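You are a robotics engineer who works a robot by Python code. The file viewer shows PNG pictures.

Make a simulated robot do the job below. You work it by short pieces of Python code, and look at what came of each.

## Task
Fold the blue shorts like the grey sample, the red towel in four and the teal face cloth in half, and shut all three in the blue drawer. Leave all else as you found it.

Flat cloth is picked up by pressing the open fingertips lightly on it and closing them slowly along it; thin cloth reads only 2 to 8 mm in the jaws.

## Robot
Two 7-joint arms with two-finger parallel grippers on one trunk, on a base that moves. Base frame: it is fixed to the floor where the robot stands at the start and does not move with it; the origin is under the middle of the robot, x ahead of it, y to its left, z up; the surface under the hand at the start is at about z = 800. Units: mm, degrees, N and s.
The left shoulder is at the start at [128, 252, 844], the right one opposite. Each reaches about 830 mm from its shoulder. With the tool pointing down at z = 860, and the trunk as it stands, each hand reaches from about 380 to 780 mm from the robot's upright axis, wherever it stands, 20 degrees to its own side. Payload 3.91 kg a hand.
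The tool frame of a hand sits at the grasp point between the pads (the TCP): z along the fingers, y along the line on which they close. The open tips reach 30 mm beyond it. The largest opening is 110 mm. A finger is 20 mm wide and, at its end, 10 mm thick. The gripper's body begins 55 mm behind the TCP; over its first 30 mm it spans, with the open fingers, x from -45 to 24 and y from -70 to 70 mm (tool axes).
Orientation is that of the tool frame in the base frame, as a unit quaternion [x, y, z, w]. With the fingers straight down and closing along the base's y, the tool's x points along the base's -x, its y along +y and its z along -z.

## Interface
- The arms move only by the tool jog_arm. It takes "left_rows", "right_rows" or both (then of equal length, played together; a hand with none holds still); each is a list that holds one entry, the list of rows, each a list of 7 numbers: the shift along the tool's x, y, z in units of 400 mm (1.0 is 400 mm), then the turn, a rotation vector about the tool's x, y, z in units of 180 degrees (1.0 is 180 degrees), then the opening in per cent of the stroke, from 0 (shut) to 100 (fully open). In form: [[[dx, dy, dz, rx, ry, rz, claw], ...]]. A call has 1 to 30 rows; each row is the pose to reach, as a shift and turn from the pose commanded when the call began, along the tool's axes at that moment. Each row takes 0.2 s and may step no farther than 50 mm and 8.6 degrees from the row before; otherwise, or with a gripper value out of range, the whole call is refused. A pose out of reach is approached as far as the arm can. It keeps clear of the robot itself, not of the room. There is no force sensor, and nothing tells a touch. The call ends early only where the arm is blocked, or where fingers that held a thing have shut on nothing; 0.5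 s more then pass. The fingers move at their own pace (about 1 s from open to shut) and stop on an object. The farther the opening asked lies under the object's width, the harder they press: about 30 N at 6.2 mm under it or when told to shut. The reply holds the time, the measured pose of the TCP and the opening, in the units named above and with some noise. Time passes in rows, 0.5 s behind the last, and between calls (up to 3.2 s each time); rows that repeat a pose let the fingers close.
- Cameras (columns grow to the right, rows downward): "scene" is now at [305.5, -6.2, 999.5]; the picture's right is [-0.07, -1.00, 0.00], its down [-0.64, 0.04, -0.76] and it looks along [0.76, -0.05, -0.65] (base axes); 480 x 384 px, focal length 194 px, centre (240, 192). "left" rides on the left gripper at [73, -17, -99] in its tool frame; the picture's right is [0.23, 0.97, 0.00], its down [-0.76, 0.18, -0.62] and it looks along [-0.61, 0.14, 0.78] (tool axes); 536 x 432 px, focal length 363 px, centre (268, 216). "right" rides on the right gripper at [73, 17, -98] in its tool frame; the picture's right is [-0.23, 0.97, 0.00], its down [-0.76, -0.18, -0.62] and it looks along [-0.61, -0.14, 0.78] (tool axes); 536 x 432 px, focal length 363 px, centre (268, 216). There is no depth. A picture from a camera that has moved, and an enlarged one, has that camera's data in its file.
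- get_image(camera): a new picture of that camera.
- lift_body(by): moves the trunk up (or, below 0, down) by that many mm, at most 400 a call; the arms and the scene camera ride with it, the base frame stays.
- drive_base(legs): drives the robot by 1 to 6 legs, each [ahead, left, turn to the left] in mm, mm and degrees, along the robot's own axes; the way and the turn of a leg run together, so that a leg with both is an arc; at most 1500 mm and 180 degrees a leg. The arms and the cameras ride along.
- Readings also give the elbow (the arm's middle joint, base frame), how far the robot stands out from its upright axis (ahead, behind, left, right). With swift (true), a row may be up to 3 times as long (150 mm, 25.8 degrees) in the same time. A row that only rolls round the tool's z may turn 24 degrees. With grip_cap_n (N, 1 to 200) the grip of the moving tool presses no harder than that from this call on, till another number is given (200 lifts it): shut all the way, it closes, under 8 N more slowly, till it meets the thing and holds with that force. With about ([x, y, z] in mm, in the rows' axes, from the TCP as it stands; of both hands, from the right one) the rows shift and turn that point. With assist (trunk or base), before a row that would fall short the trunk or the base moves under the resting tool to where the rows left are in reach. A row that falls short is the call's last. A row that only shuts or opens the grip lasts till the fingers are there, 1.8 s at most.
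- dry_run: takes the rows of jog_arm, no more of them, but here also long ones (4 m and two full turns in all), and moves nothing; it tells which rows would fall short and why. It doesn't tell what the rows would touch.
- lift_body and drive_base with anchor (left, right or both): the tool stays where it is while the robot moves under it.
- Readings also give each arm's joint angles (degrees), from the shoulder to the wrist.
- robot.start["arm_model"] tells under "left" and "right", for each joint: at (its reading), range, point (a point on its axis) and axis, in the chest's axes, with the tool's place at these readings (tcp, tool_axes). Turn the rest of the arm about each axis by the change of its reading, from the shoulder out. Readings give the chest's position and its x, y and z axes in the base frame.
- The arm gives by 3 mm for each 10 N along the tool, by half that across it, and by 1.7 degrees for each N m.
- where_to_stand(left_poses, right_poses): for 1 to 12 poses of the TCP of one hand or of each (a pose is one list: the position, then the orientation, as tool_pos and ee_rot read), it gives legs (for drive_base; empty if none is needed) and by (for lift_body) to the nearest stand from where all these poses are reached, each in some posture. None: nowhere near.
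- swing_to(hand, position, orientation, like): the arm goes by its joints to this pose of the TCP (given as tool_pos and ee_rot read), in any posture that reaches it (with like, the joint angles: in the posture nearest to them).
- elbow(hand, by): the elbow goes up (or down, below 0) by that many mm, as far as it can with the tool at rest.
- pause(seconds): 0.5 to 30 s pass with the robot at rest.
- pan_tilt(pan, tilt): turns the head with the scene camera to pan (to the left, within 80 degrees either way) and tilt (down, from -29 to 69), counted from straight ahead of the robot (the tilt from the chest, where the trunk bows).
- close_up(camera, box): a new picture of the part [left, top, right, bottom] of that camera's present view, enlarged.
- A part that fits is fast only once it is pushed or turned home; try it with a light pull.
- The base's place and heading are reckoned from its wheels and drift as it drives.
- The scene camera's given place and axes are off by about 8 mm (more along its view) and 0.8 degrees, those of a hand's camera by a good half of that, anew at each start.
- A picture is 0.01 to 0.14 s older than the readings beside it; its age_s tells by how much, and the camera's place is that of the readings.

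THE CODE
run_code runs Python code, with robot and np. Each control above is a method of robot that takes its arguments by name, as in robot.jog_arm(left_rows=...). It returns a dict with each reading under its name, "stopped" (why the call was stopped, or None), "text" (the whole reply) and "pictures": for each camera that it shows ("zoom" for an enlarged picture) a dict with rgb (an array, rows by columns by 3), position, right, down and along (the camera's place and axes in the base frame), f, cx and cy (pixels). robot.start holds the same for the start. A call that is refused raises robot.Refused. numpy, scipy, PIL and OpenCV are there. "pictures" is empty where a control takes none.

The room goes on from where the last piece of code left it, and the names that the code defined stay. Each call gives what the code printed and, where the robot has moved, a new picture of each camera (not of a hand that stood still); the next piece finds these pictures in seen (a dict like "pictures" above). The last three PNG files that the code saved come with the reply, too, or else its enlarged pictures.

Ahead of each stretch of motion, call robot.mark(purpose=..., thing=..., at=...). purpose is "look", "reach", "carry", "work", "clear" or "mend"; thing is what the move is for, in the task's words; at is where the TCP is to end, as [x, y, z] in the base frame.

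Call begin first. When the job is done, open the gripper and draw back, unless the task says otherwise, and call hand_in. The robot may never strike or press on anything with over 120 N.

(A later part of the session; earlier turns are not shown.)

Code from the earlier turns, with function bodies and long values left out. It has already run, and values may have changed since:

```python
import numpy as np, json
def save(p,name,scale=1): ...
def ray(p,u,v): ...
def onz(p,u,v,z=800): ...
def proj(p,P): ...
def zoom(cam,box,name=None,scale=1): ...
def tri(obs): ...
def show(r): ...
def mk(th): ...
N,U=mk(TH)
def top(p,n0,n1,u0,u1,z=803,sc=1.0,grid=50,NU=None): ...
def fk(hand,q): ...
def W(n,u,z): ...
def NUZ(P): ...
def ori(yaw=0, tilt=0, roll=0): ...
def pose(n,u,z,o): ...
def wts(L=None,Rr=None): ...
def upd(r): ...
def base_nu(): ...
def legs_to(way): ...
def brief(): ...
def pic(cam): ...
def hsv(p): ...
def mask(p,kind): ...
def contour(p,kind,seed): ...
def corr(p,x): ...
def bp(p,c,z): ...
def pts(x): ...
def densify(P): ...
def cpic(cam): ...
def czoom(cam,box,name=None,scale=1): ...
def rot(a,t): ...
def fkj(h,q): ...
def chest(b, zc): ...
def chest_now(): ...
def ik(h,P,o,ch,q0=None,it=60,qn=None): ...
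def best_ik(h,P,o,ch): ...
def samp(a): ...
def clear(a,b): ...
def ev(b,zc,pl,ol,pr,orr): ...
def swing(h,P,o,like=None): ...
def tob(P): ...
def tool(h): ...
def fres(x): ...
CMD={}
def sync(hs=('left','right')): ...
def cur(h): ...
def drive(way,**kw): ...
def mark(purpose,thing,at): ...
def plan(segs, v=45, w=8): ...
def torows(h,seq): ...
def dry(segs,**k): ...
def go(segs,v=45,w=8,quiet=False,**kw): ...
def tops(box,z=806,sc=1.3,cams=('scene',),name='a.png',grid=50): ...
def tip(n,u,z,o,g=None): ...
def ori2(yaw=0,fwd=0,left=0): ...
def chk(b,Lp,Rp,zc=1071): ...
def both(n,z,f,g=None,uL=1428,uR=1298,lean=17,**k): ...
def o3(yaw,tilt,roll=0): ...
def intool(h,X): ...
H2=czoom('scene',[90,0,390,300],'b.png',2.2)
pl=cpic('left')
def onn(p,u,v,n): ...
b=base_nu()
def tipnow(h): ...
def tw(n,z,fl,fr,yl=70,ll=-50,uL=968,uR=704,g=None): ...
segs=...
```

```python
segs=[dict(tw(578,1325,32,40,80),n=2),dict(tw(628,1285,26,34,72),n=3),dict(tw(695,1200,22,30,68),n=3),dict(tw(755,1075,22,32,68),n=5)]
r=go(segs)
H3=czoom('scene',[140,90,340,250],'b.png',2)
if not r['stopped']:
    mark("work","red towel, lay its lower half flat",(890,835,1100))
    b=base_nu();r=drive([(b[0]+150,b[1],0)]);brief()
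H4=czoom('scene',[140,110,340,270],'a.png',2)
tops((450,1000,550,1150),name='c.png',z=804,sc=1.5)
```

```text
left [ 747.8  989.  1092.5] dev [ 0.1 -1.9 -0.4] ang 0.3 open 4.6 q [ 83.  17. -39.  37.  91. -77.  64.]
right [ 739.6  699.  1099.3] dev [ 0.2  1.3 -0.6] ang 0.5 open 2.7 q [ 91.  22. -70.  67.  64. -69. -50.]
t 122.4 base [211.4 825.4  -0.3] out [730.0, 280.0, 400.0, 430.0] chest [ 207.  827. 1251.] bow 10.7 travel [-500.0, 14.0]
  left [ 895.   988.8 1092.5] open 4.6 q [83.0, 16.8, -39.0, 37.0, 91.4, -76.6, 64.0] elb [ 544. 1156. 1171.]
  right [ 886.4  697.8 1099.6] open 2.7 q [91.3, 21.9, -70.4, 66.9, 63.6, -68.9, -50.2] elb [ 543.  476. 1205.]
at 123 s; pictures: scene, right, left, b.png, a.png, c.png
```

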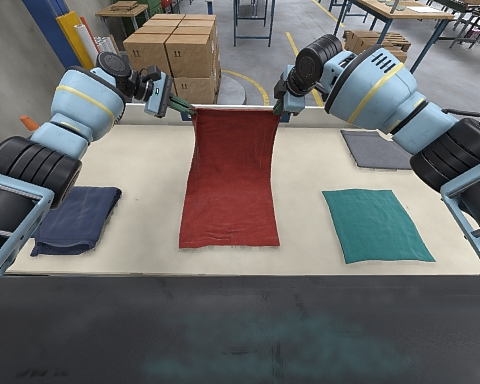

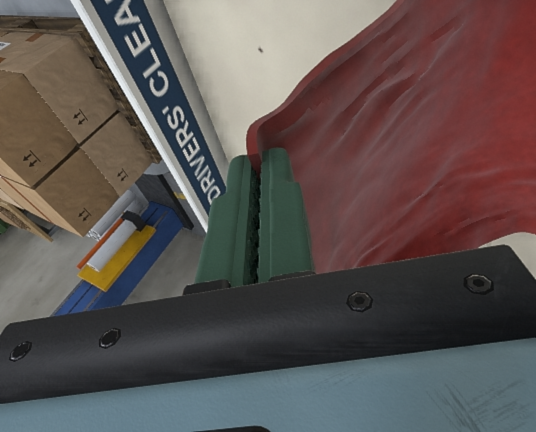

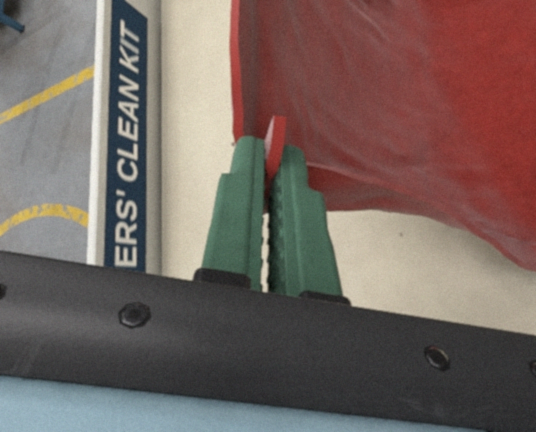

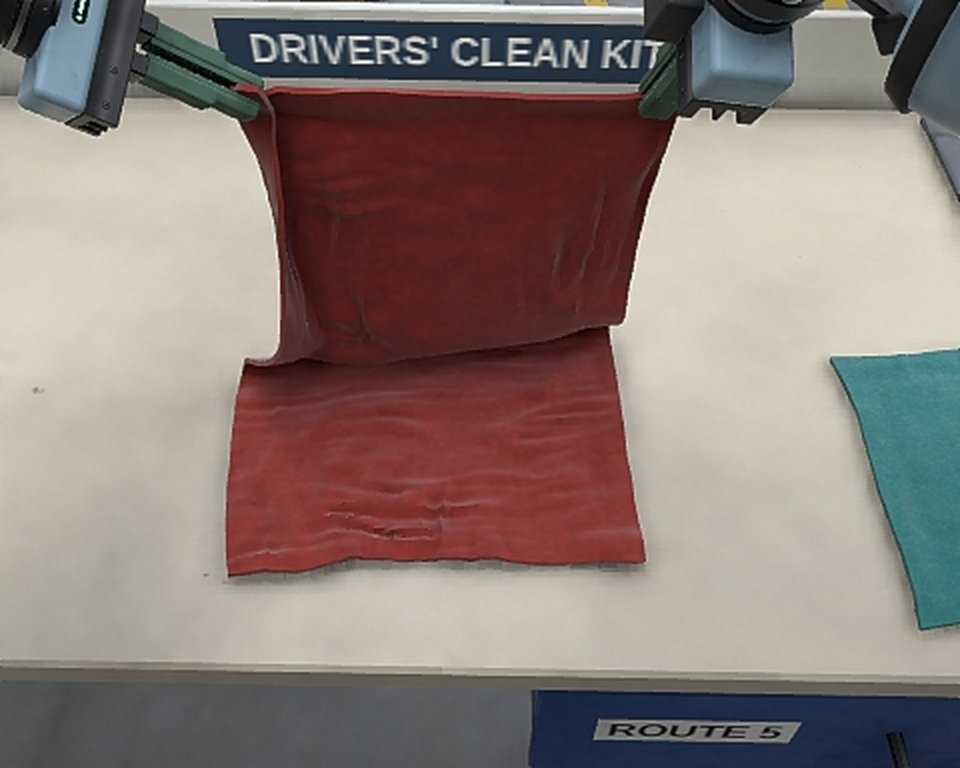

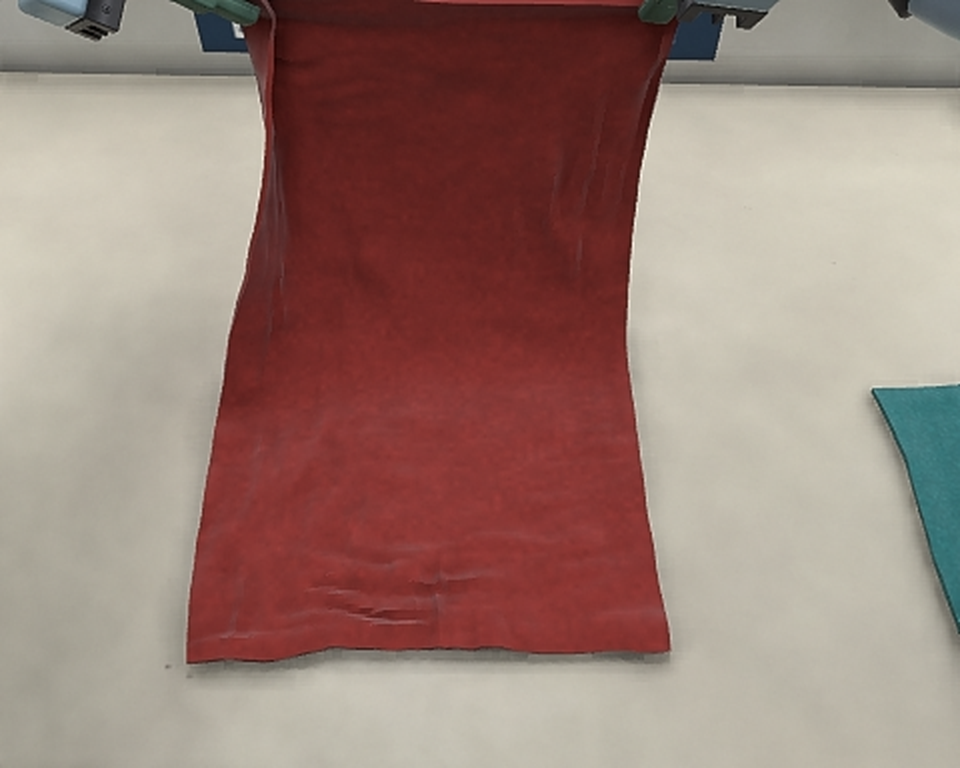

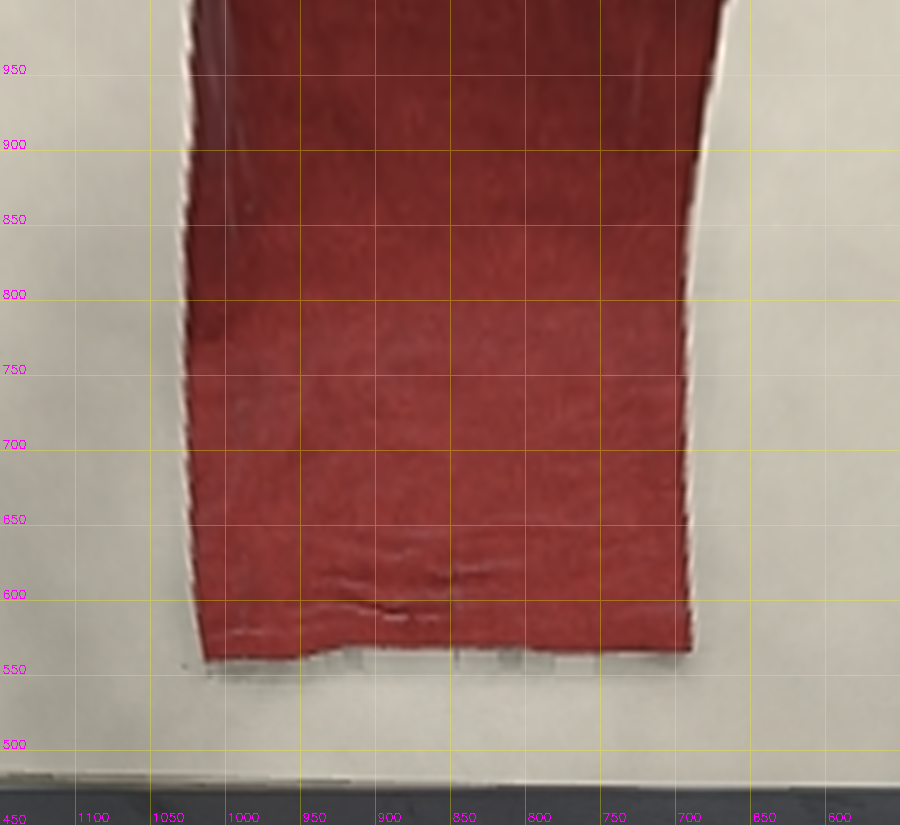

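```python
G1=czoom('scene',[160,85,230,155],'a.png',2)
G2=czoom('scene',[245,85,315,155],'b.png',2)
G3=czoom('left',[200,60,440,250],'c.png',1.6)
```

```text
at 124 s; pictures: a.png, b.png, c.png
```

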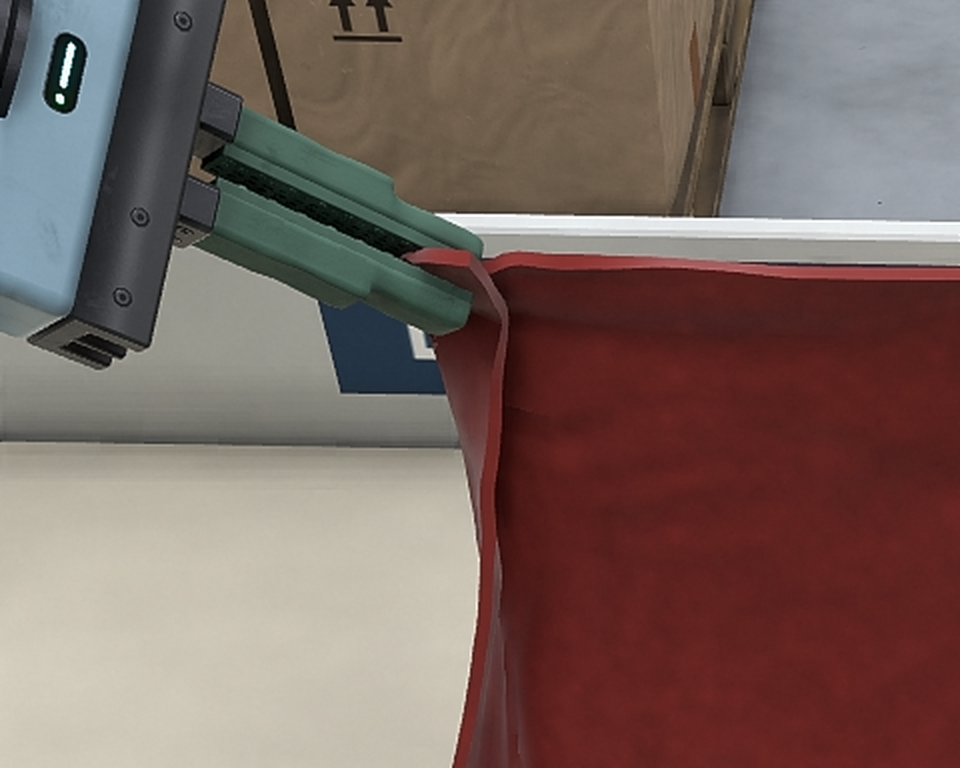

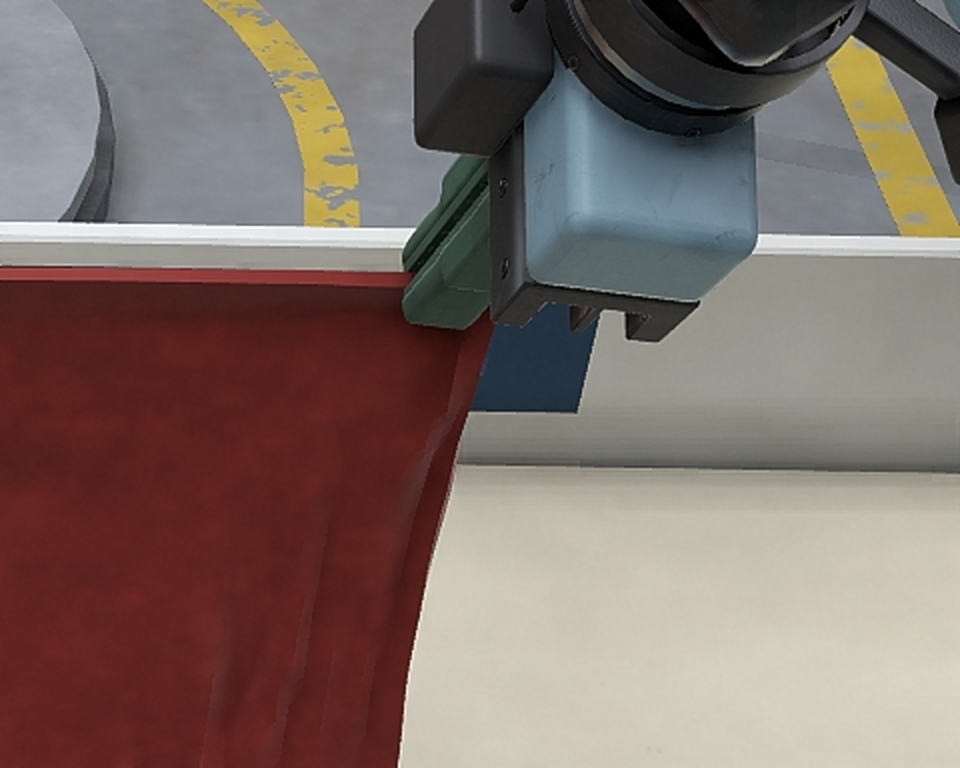

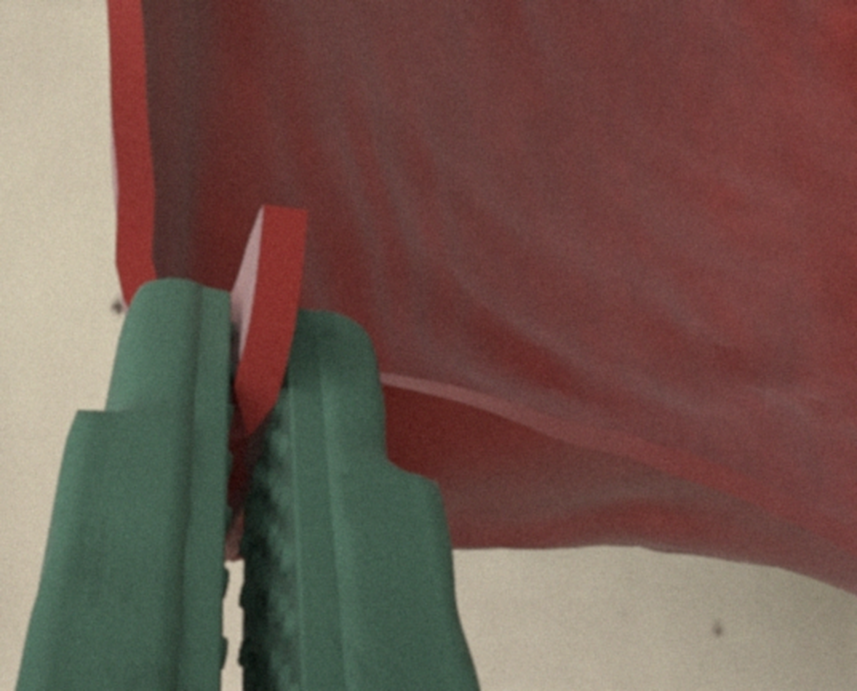

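```python
def lowest(wp,g=40,h='left'):
    p,o,_=wp;P=W(*p);sy=-17 if h=='left' else 17
    body=[(x,y,z) for x in(-45,24) for y in(-70,70) for z in(-55,-90)]
    cam=[(73+a,sy+b,-99+c) for a in(-18,25) for b in(-22,22) for c in(-25,15)]
    fing=[(x,y,30) for x in(-10,10) for y in(-g/2-9,g/2+9)]
    wr=(P+o.apply([0,0,-190]))[2]-62
    return [round(float((P+o.apply(np.array(s_,float)))[:,2].min())) for s_ in(fing,body,cam)]+[round(wr)]
mark("work","red towel, fold in half",(555,842,855))
k=dict(uL=975,uR=709)
segs=[dict(tw(830,1045,22,30,70,uL=971,uR=706),n=2),dict(tw(750,1030,24,32,72,-48,**k),n=2),dict(tw(670,990,26,36,75,-46,**k),n=3),dict(tw(605,920,28,40,78,-44,**k),n=3),dict(tw(573,842,30,42,80,-42,**k),n=3)]
print(lowest(segs[-1]['left']),lowest(segs[-1]['right'],h='right'))
d=dry(segs)
if 'every row is in reach' in d['text']: r=go(segs)
tops((450,1000,550,1150),name='c.png',z=808,sc=1.5)
```

```text
[820, 833, 939, 922] [821, 853, 884, 940]
DRY 13 every row is in reach
left [562.3 991.8 860.9] dev [ 0.4 -3.3 -0.4] ang 0.3 open 4.6 q [ 15.  52. -40. 119.  59. -37. 106.]
right [554.1 704.5 864.5] dev [0.8 1.8 0.7] ang 0.6 open 2.7 q [ 52.  45. -92. 129.  -2. -71.   2.]
at 127 s; pictures: scene, right, left, c.png
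```

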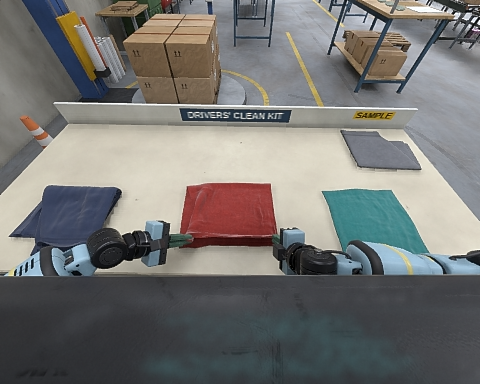

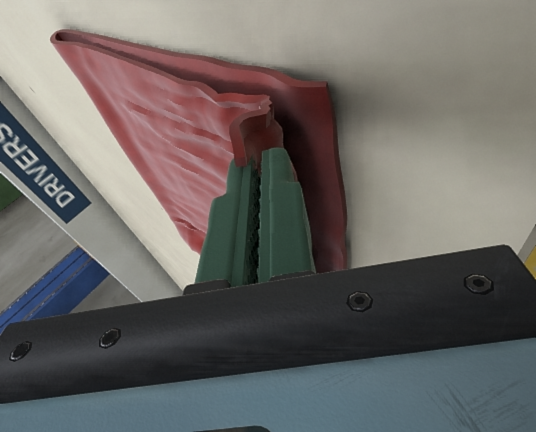

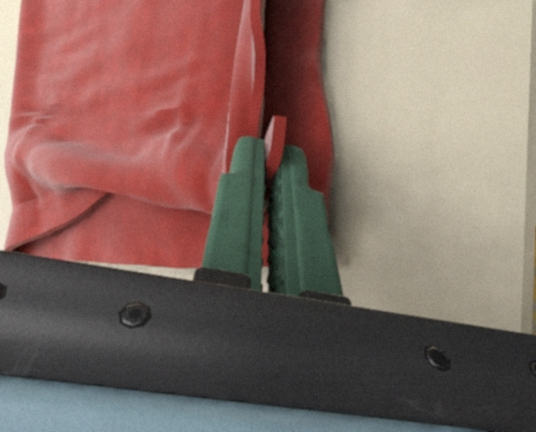

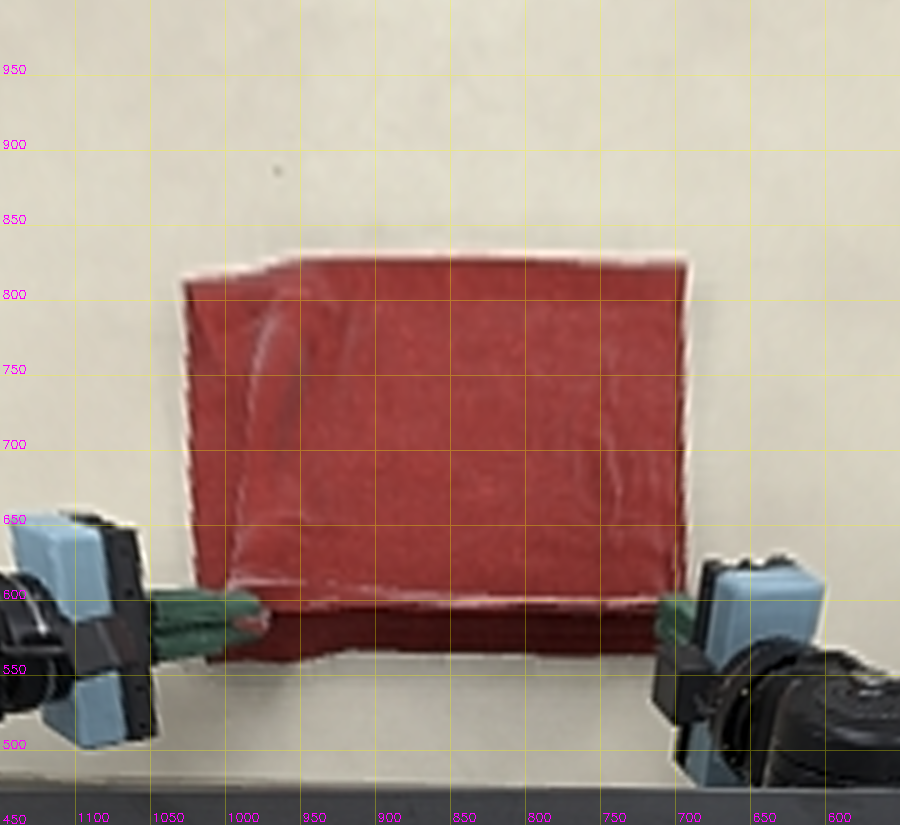

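```python
mark("clear","red towel",(560,1080,940))
segs=[dict(left=tip(568,977,838,ori2(80,30,-42)),right=tip(567,709,836,ori2(90,42,12)),n=1),
      dict(left=tip(568,980,838,ori2(80,30,-42),26),n=2),
      dict(left=tip(570,1015,838,ori2(80,30,-42),30),right=tip(566,709,834,ori2(90,42,12),26),n=3),
      dict(left=tip(570,1050,850,ori2(80,26,-40),40),right=tip(545,690,842,ori2(90,34,12),34),n=2),
      dict(left=tip(600,1090,930,ori2(65,12,-28),50),right=tip(560,640,930,ori2(90,15,10),50),n=3)]
d=dry(segs)
if 'every row is in reach' in d['text']: r=go(segs)
tops((450,1000,550,1150),name='c.png',z=808,sc=1.5)
G1=czoom('scene',[165,165,295,269],'a.png',2)
```

```text
DRY 11 every row is in reach
left [ 594.5 1103.3  955.6] dev [ 0.  -0.7 -0.3] ang 0.1 open 49.8 q [ 34.  66. -36. 120.  80. -66. 101.]
right [552.7 634.6 958.4] dev [ 0.4 -0.2 -0.1] ang 0.2 open 50.2 q [ 72.  58. -81. 135.  56. -76. -14.]
at 130 s; pictures: scene, right, left, c.png, a.png
```

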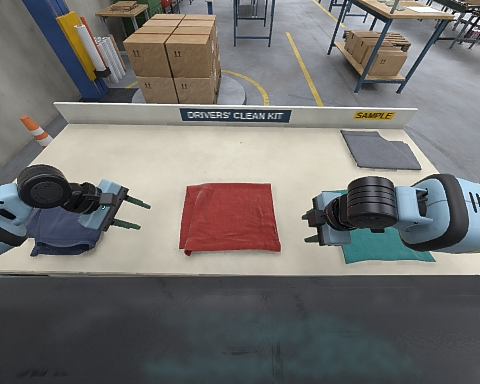

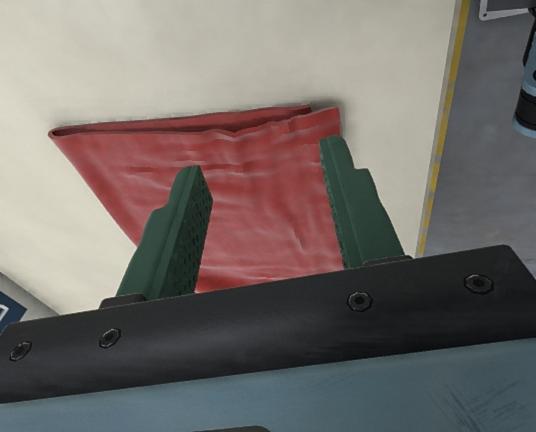

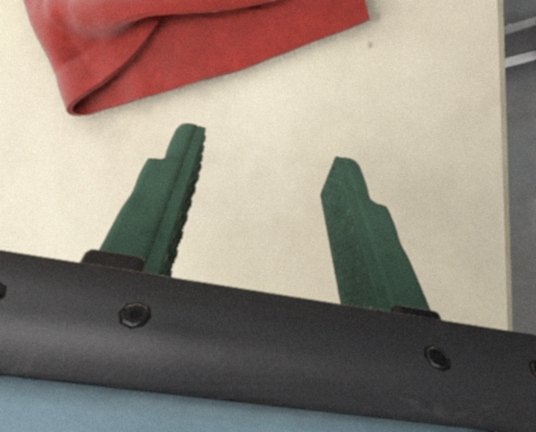

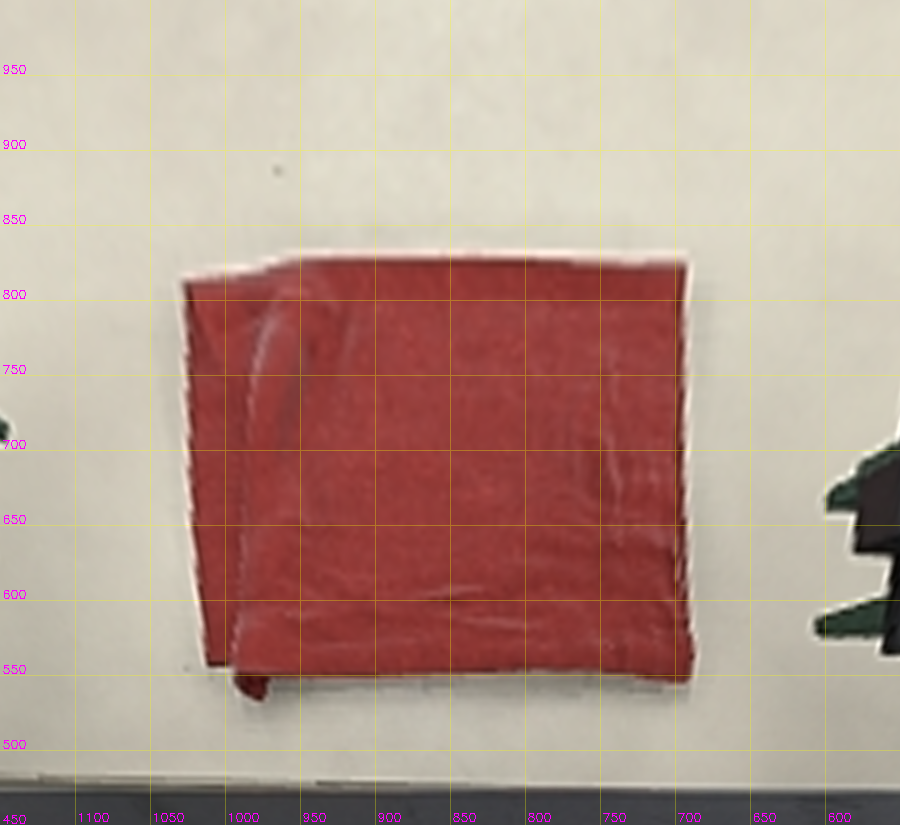

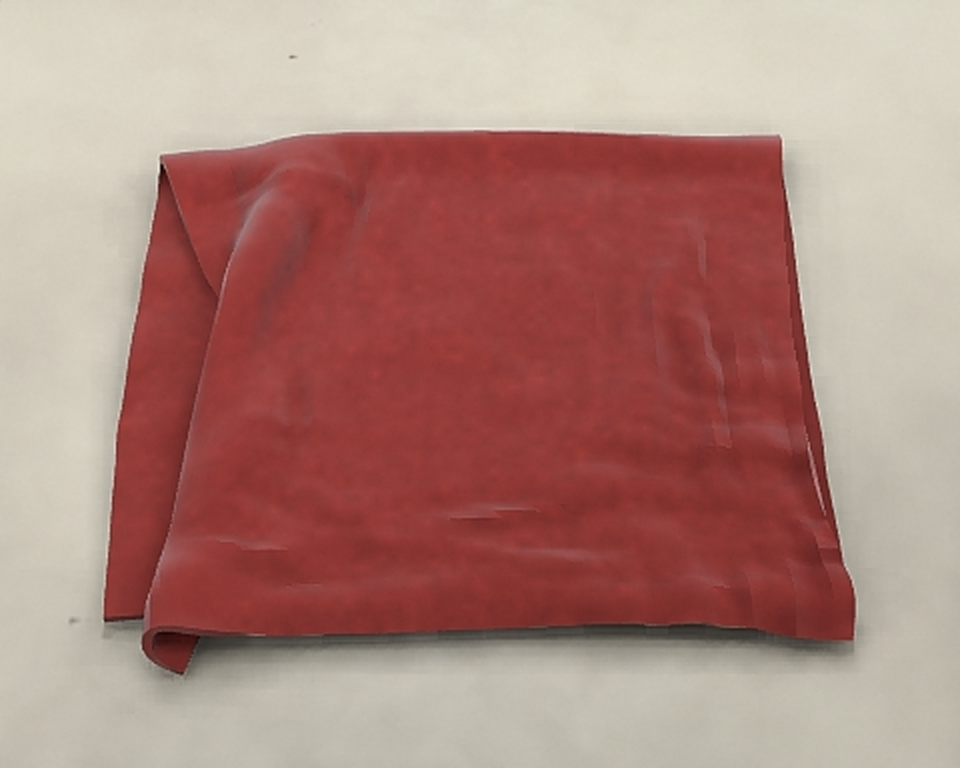

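```python
mark("mend","red towel, rolled-under corner",(530,982,875))
oF=ori(0,18)
segs=[dict(left=tip(536,984,850,oF,40))]
d=dry(segs)
if 'every row is in reach' in d['text']: r=go(segs)
ZL=czoom('left',[130,0,430,240],'a.png',1.7)
G1=czoom('scene',[170,225,215,270],'b.png',1.5)
tops((490,650,920,1060),name='c.png',z=805,sc=4,cams=('left','scene'),grid=20)
```

```text
DRY 9 every row is in reach
left [527.7 983.  878.4] dev [ 1.  -1.  -0.1] ang 0.2 open 41.0 q [ 46.  42. -72. 131.  29. -95.  77.]
at 132 s; pictures: scene, left, a.png, b.png, c.png
```

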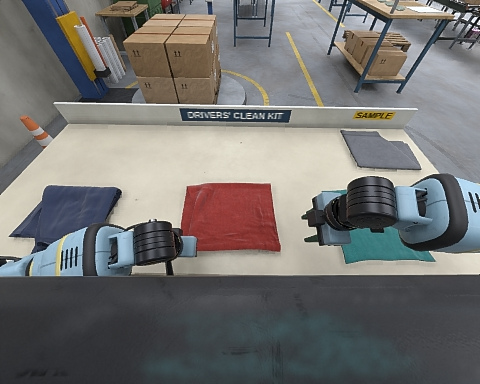

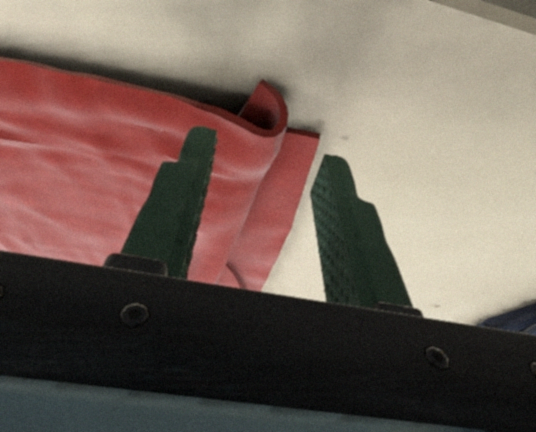

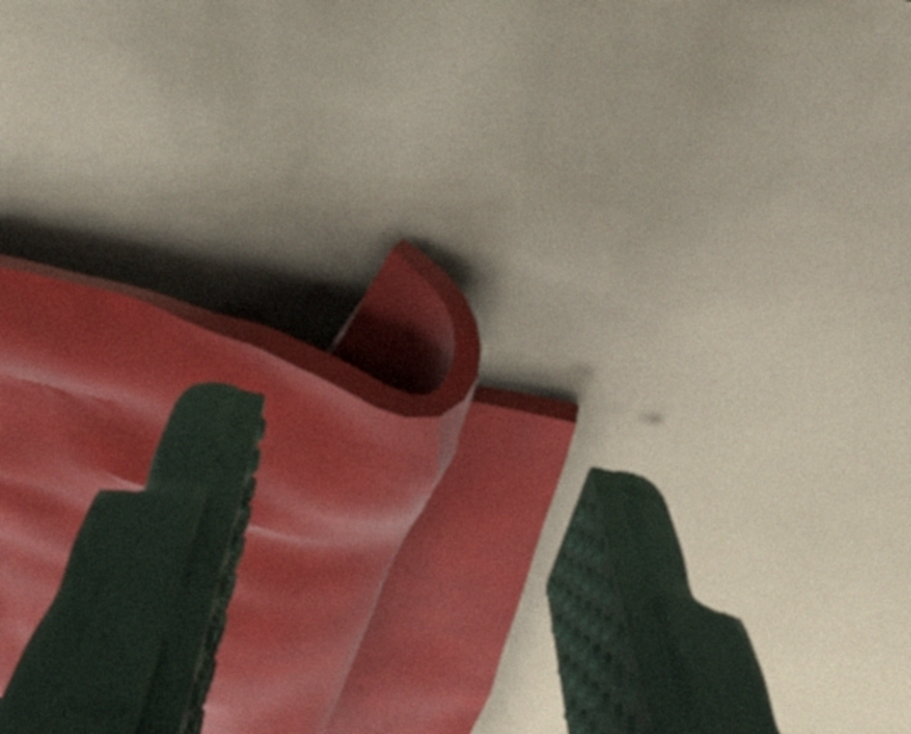

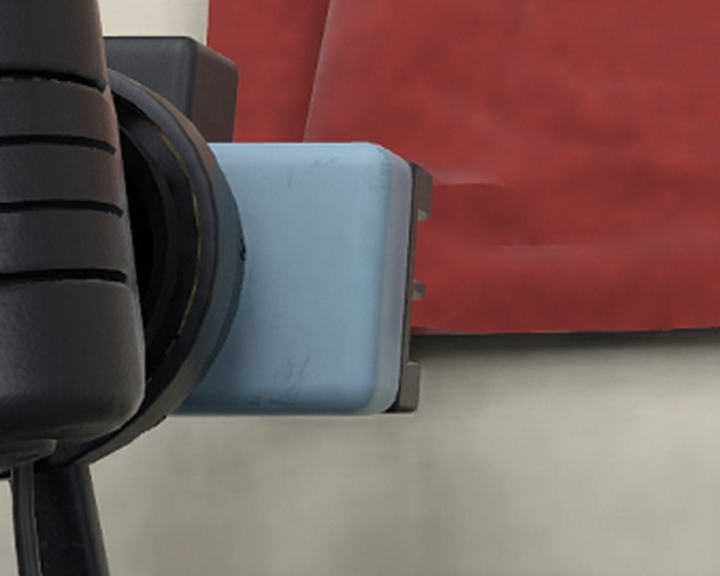

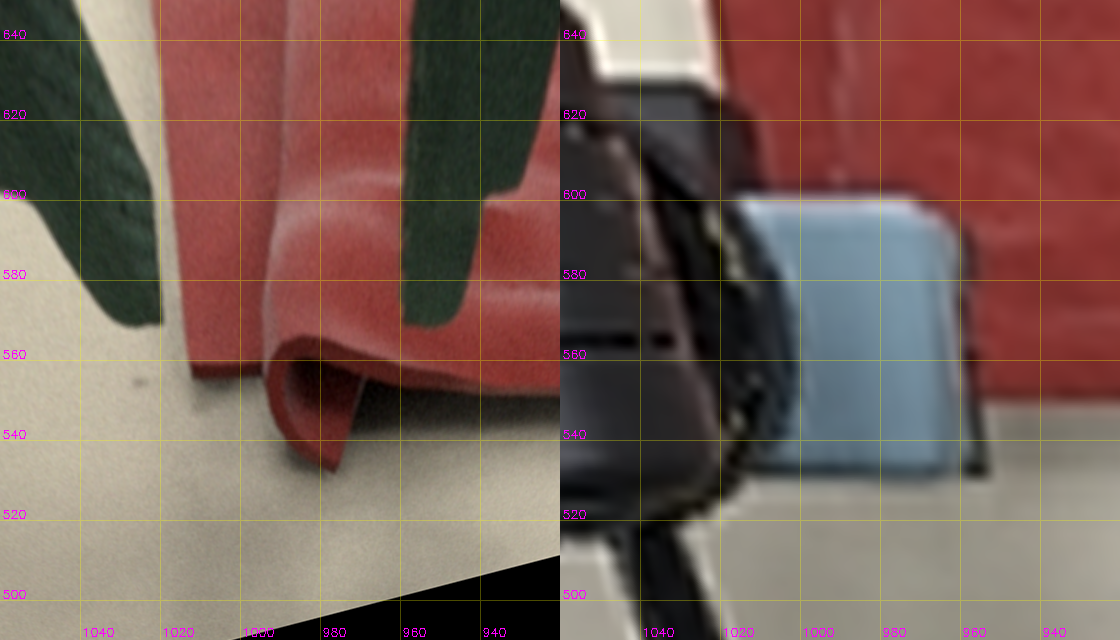

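```python
mark("mend","red towel, rolled-under corner",(531,996,833))
r=go([dict(left=tip(530,983,818,oF,42),n=2),dict(left=tip(532,983,804.5,oF),n=1),dict(left=tip(541,983,804,oF),n=1),dict(left=tip(542,996,804,oF,0),n=7),dict(left=(None,None,0),n=1)])
ZL=czoom('left',[130,0,430,240],'a.png',1.7)
```

```text
left [533.6 994.7 832.1] dev [ 0.9 -1.3 -0.4] ang 0.1 open 3.4 q [ 42.  43. -73. 125.  25. -87.  75.]
at 135 s; pictures: scene, left, a.png
```

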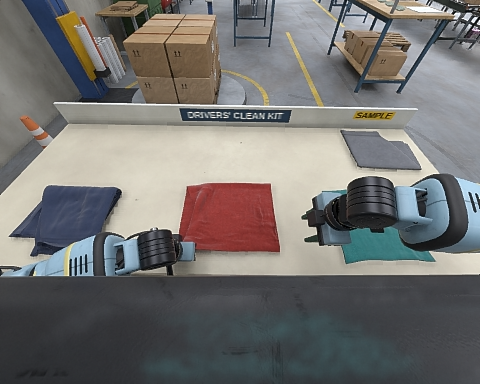

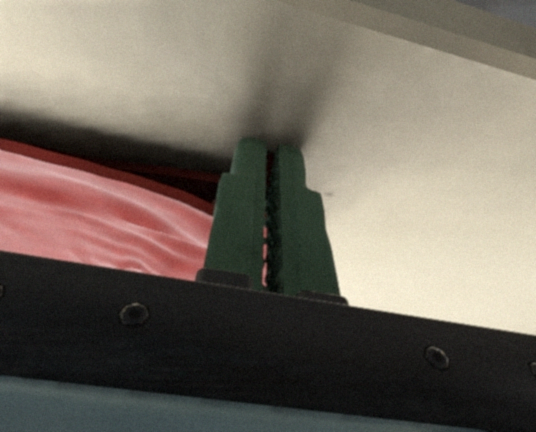

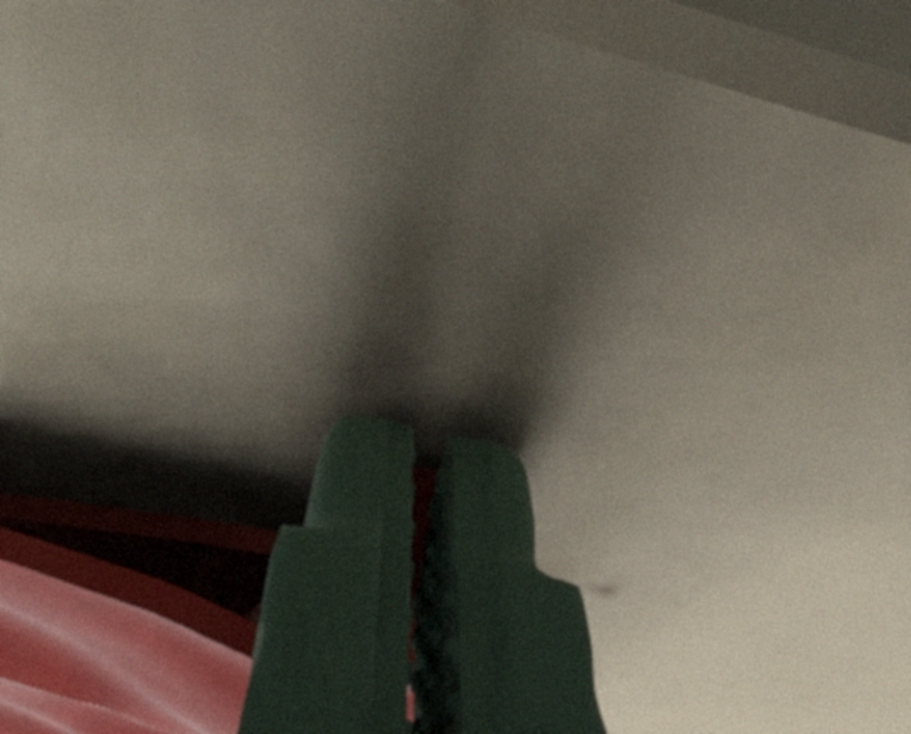

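```python
mark("mend","red towel, rolled-under corner",(530,995,890))
segs=[dict(left=tip(541,1006,830,ori(0,16,12)),n=2),dict(left=tip(540,1013,872,ori(0,12,32)),n=3)]
d=dry(segs)
if 'every row is in reach' in d['text']: r=go(segs)
G1=czoom('scene',[155,165,285,269],'a.png',2)
```

```text
DRY 5 every row is in reach
left [535.5 996.2 896.3] dev [ 0.8 -0.9 -0.6] ang 0.3 open 3.4 q [  76.   26. -102.  118.   52. -115.   99.]
at 136 s; pictures: scene, left, a.png
```

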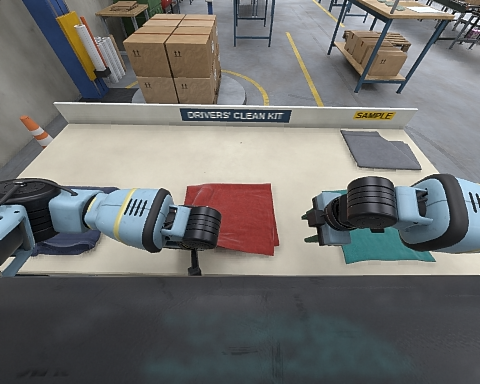

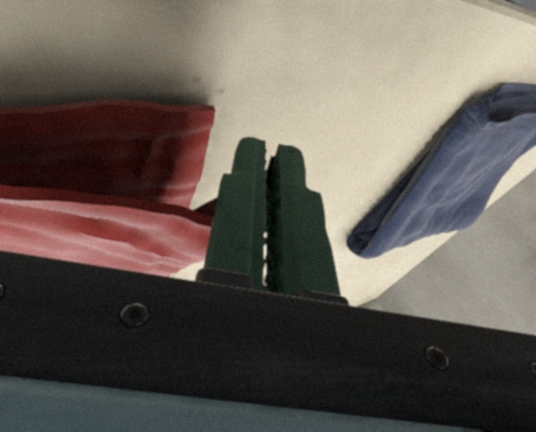

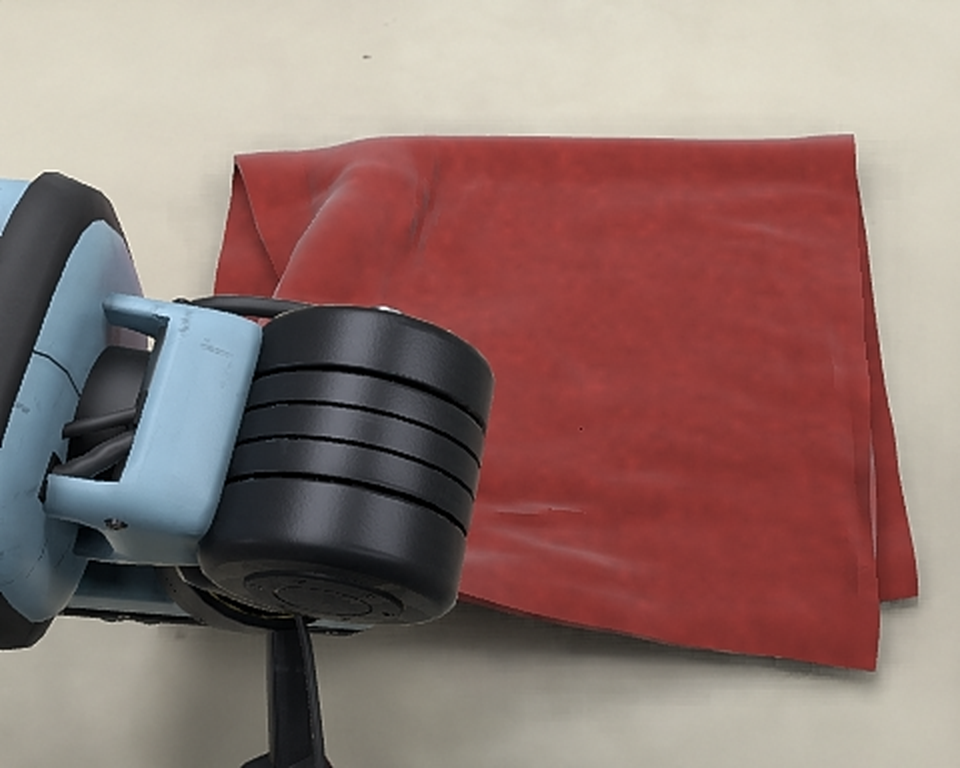

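```python
print(NUZ(onz(G1,876/2,670/2,804)).round(),NUZ(onz(G1,917/2,598/2,804)).round())
mark("mend","red towel, top layer's right corner",(545,712,875))
oQ=ori2(90,0,12)
segs=[dict(right=tip(545,718,848,oQ,38))]
d=dry(segs)
if 'every row is in reach' in d['text']: r=go(segs)
tops((490,650,660,800),name='c.png',z=804,sc=4,cams=('right','scene'),grid=20)
```

```text
[534. 713. 804.] [565. 692. 804.]
DRY 3 every row is in reach
right [544.8 711.9 877.3] dev [-0.2  0.1 -0. ] ang 0.2 open 38.4 q [ 66.  41. -84. 118.  61. -76. -13.]
at 137 s; pictures: scene, right, c.png
```

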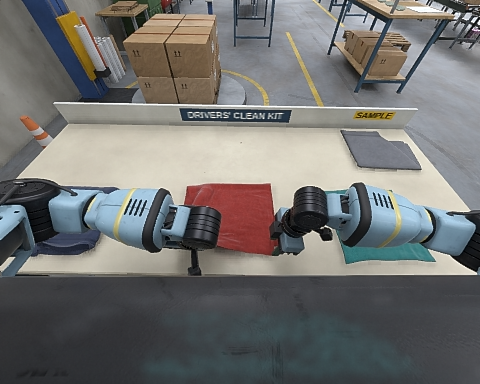

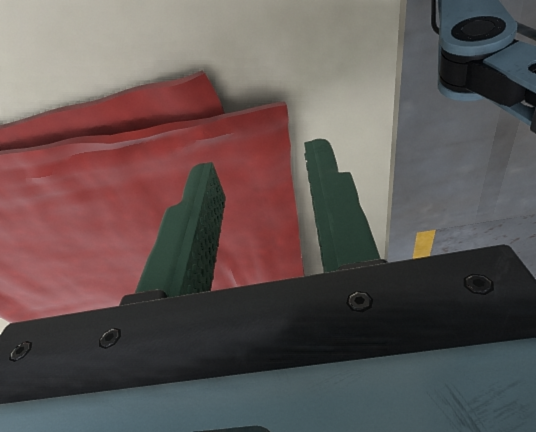

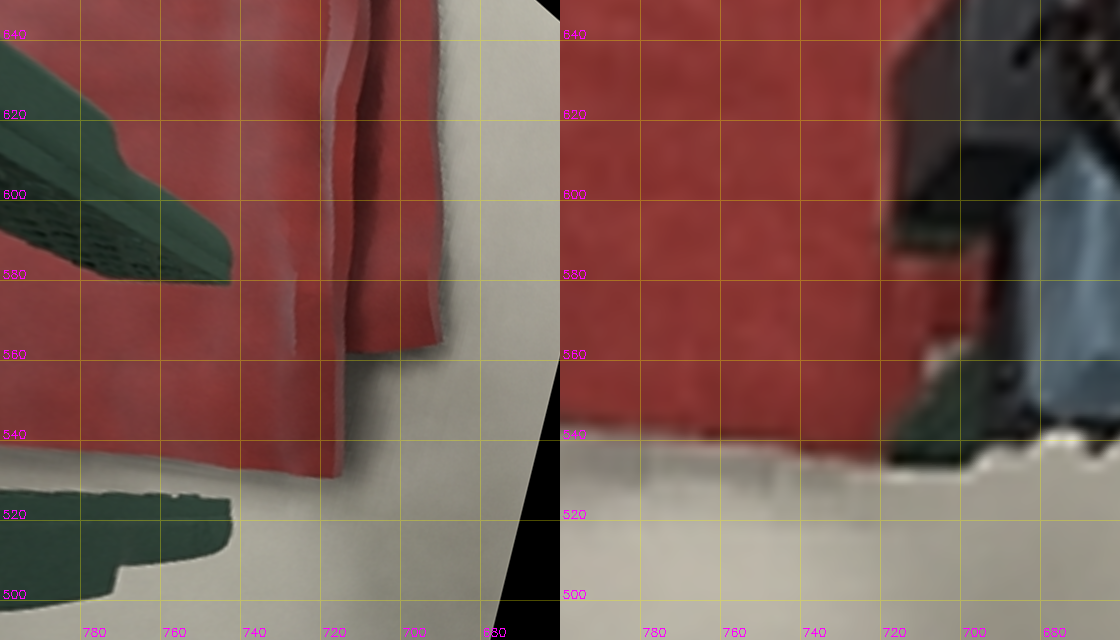

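```python
oQ=ori2(90,8,12)
mark("mend","red towel, top layer's right corner",(554,721,832))
r=go([dict(right=tip(543,727,815,oQ,36),n=2),dict(right=tip(543,727,803,oQ),n=2)])
r=go([dict(right=tip(558,727,802,oQ,0),n=7),dict(right=(None,None,0),n=1)])
```

```text
right [539.8 721.  833.7] dev [0.9 0.2 1.6] ang 0.3 open 35.0 q [ 61.  40. -89. 118.  46. -70.  -9.]
right [553.7 721.6 833.6] dev [-0.2  0.8  2.5] ang 0.6 open 5.7 q [ 62.  39. -88. 116.  47. -69. -11.]
at 140 s; pictures: scene, right
```

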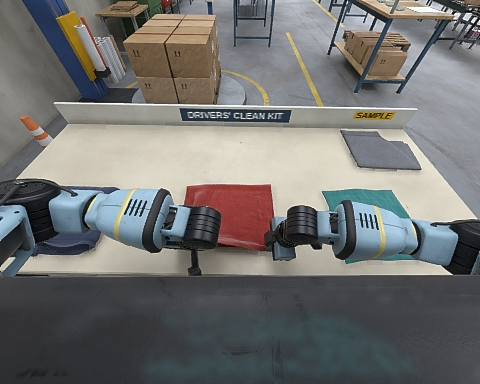

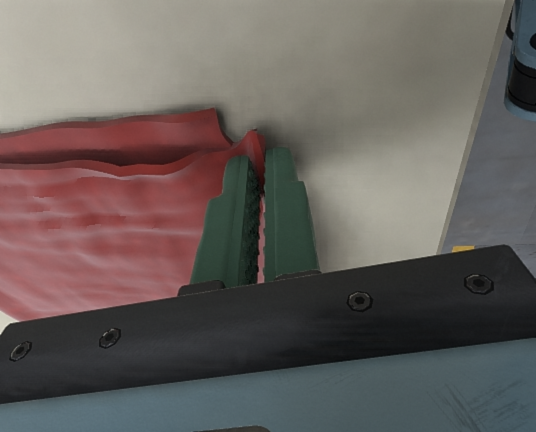

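```python
mark("mend","red towel, raise the top half",(790,855,1060))
segs=[dict(left=tip(575,1011,905,ori(0,8,28)),right=tip(585,718,865,ori2(90,8,12)),n=2),
      dict(left=tip(660,1009,990,ori(0,-2,24)),right=tip(670,711,965,ori2(90,4,12)),n=3),
      dict(left=tip(790,1009,1052,ori(0,-8,20)),right=tip(790,709,1026,ori2(90,5,12)),n=4)]
d=dry(segs)
if 'every row is in reach' in d['text']: r=go(segs)
G1=czoom('scene',[145,100,315,270],'a.png',2)
tops((450,1000,550,1150),name='c.png',z=804,sc=1.5)
```

```text
DRY 9 every row is in reach
left [ 794.7  997.4 1079.7] dev [ 0.8 -1.3 -0.2] ang 0.6 open 3.8 q [ 105.    9.  -99.   48.   88. -105.   36.]
right [ 788.5  703.8 1055.5] dev [1.1 1.  0.3] ang 0.5 open 5.3 q [ 90.  24. -73.  72.  82. -87. -45.]
at 143 s; pictures: scene, right, left, a.png, c.png
```

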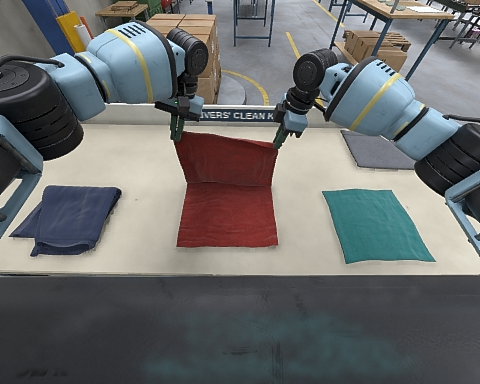

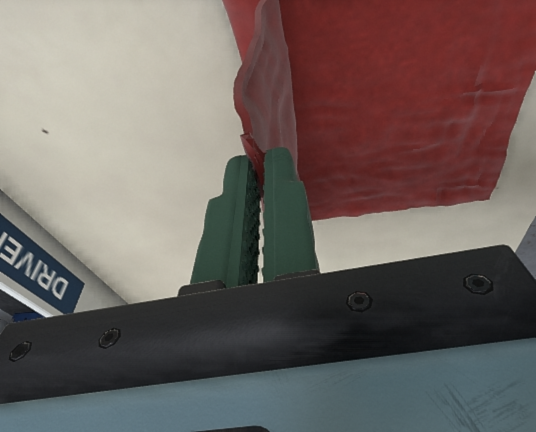

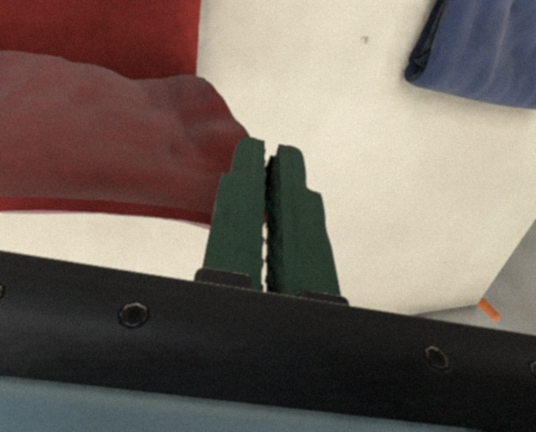

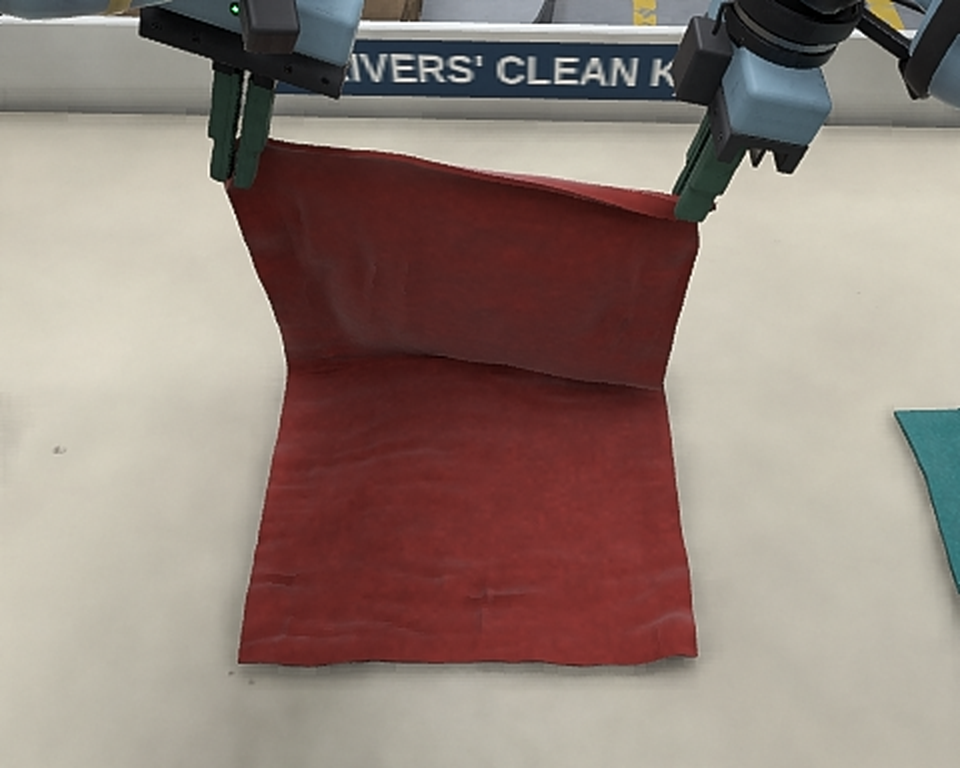

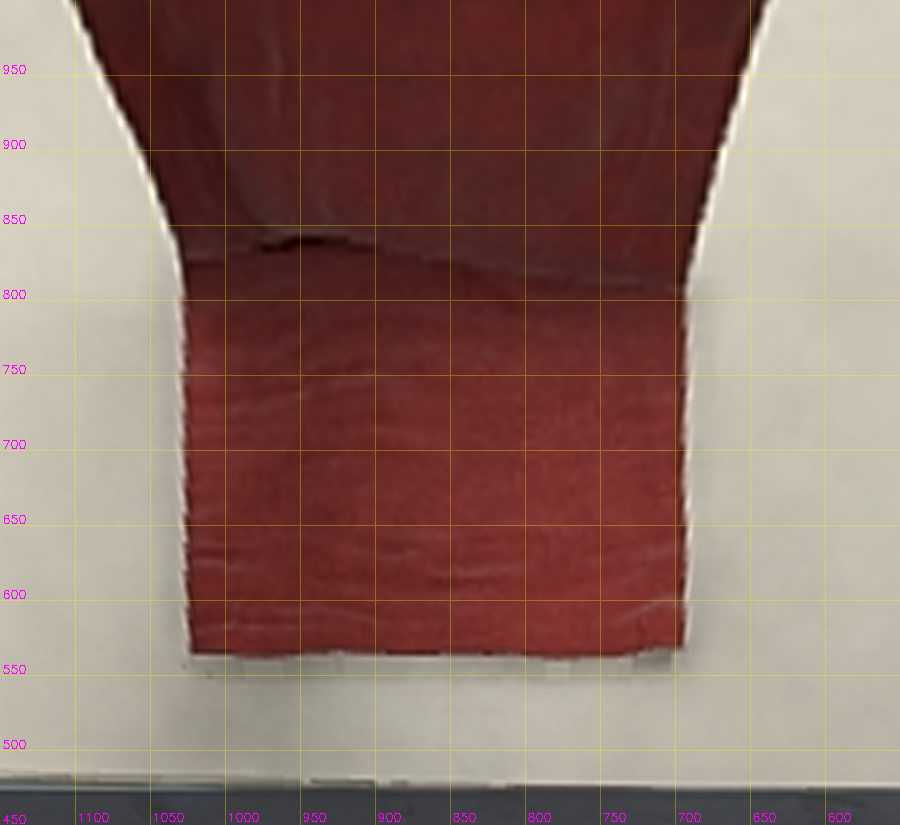

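```python
mark("work","red towel, fold in half",(575,855,848))
segs=[dict(left=tip(830,1009,1025,ori(0,2,20)),right=tip(835,709,998,ori2(90,12,12)),n=2),
      dict(left=tip(740,1009,1030,ori(0,2,20)),right=tip(752,709,1005,ori2(90,14,12)),n=3),
      dict(left=tip(655,1010,980,ori(0,6,22)),right=tip(675,709,960,ori2(90,20,12)),n=3),
      dict(left=tip(595,1010,905,ori(0,8,26)),right=tip(620,709,895,ori2(90,28,12)),n=3),
      dict(left=tip(572,1011,822,ori(0,10,32)),right=tip(591,709,824,ori2(90,34,12)),n=3)]
d=dry(segs)
if 'every row is in reach' in d['text']: r=go(segs)
G1=czoom('scene',[155,165,295,275],'a.png',2)
```

```text
DRY 14 every row is in reach
left [568.3 993.8 846.8] dev [ 0.7 -1.3 -0.3] ang 0.2 open 3.4 q [  87.   19. -119.  105.   61.  -95.  100.]
right [574.7 702.6 848.2] dev [ 0.2 -0.2 -0.1] ang 0.2 open 4.9 q [ 57.  44. -92. 123.  12. -67.  -1.]
at 146 s; pictures: scene, right, left, a.png
```

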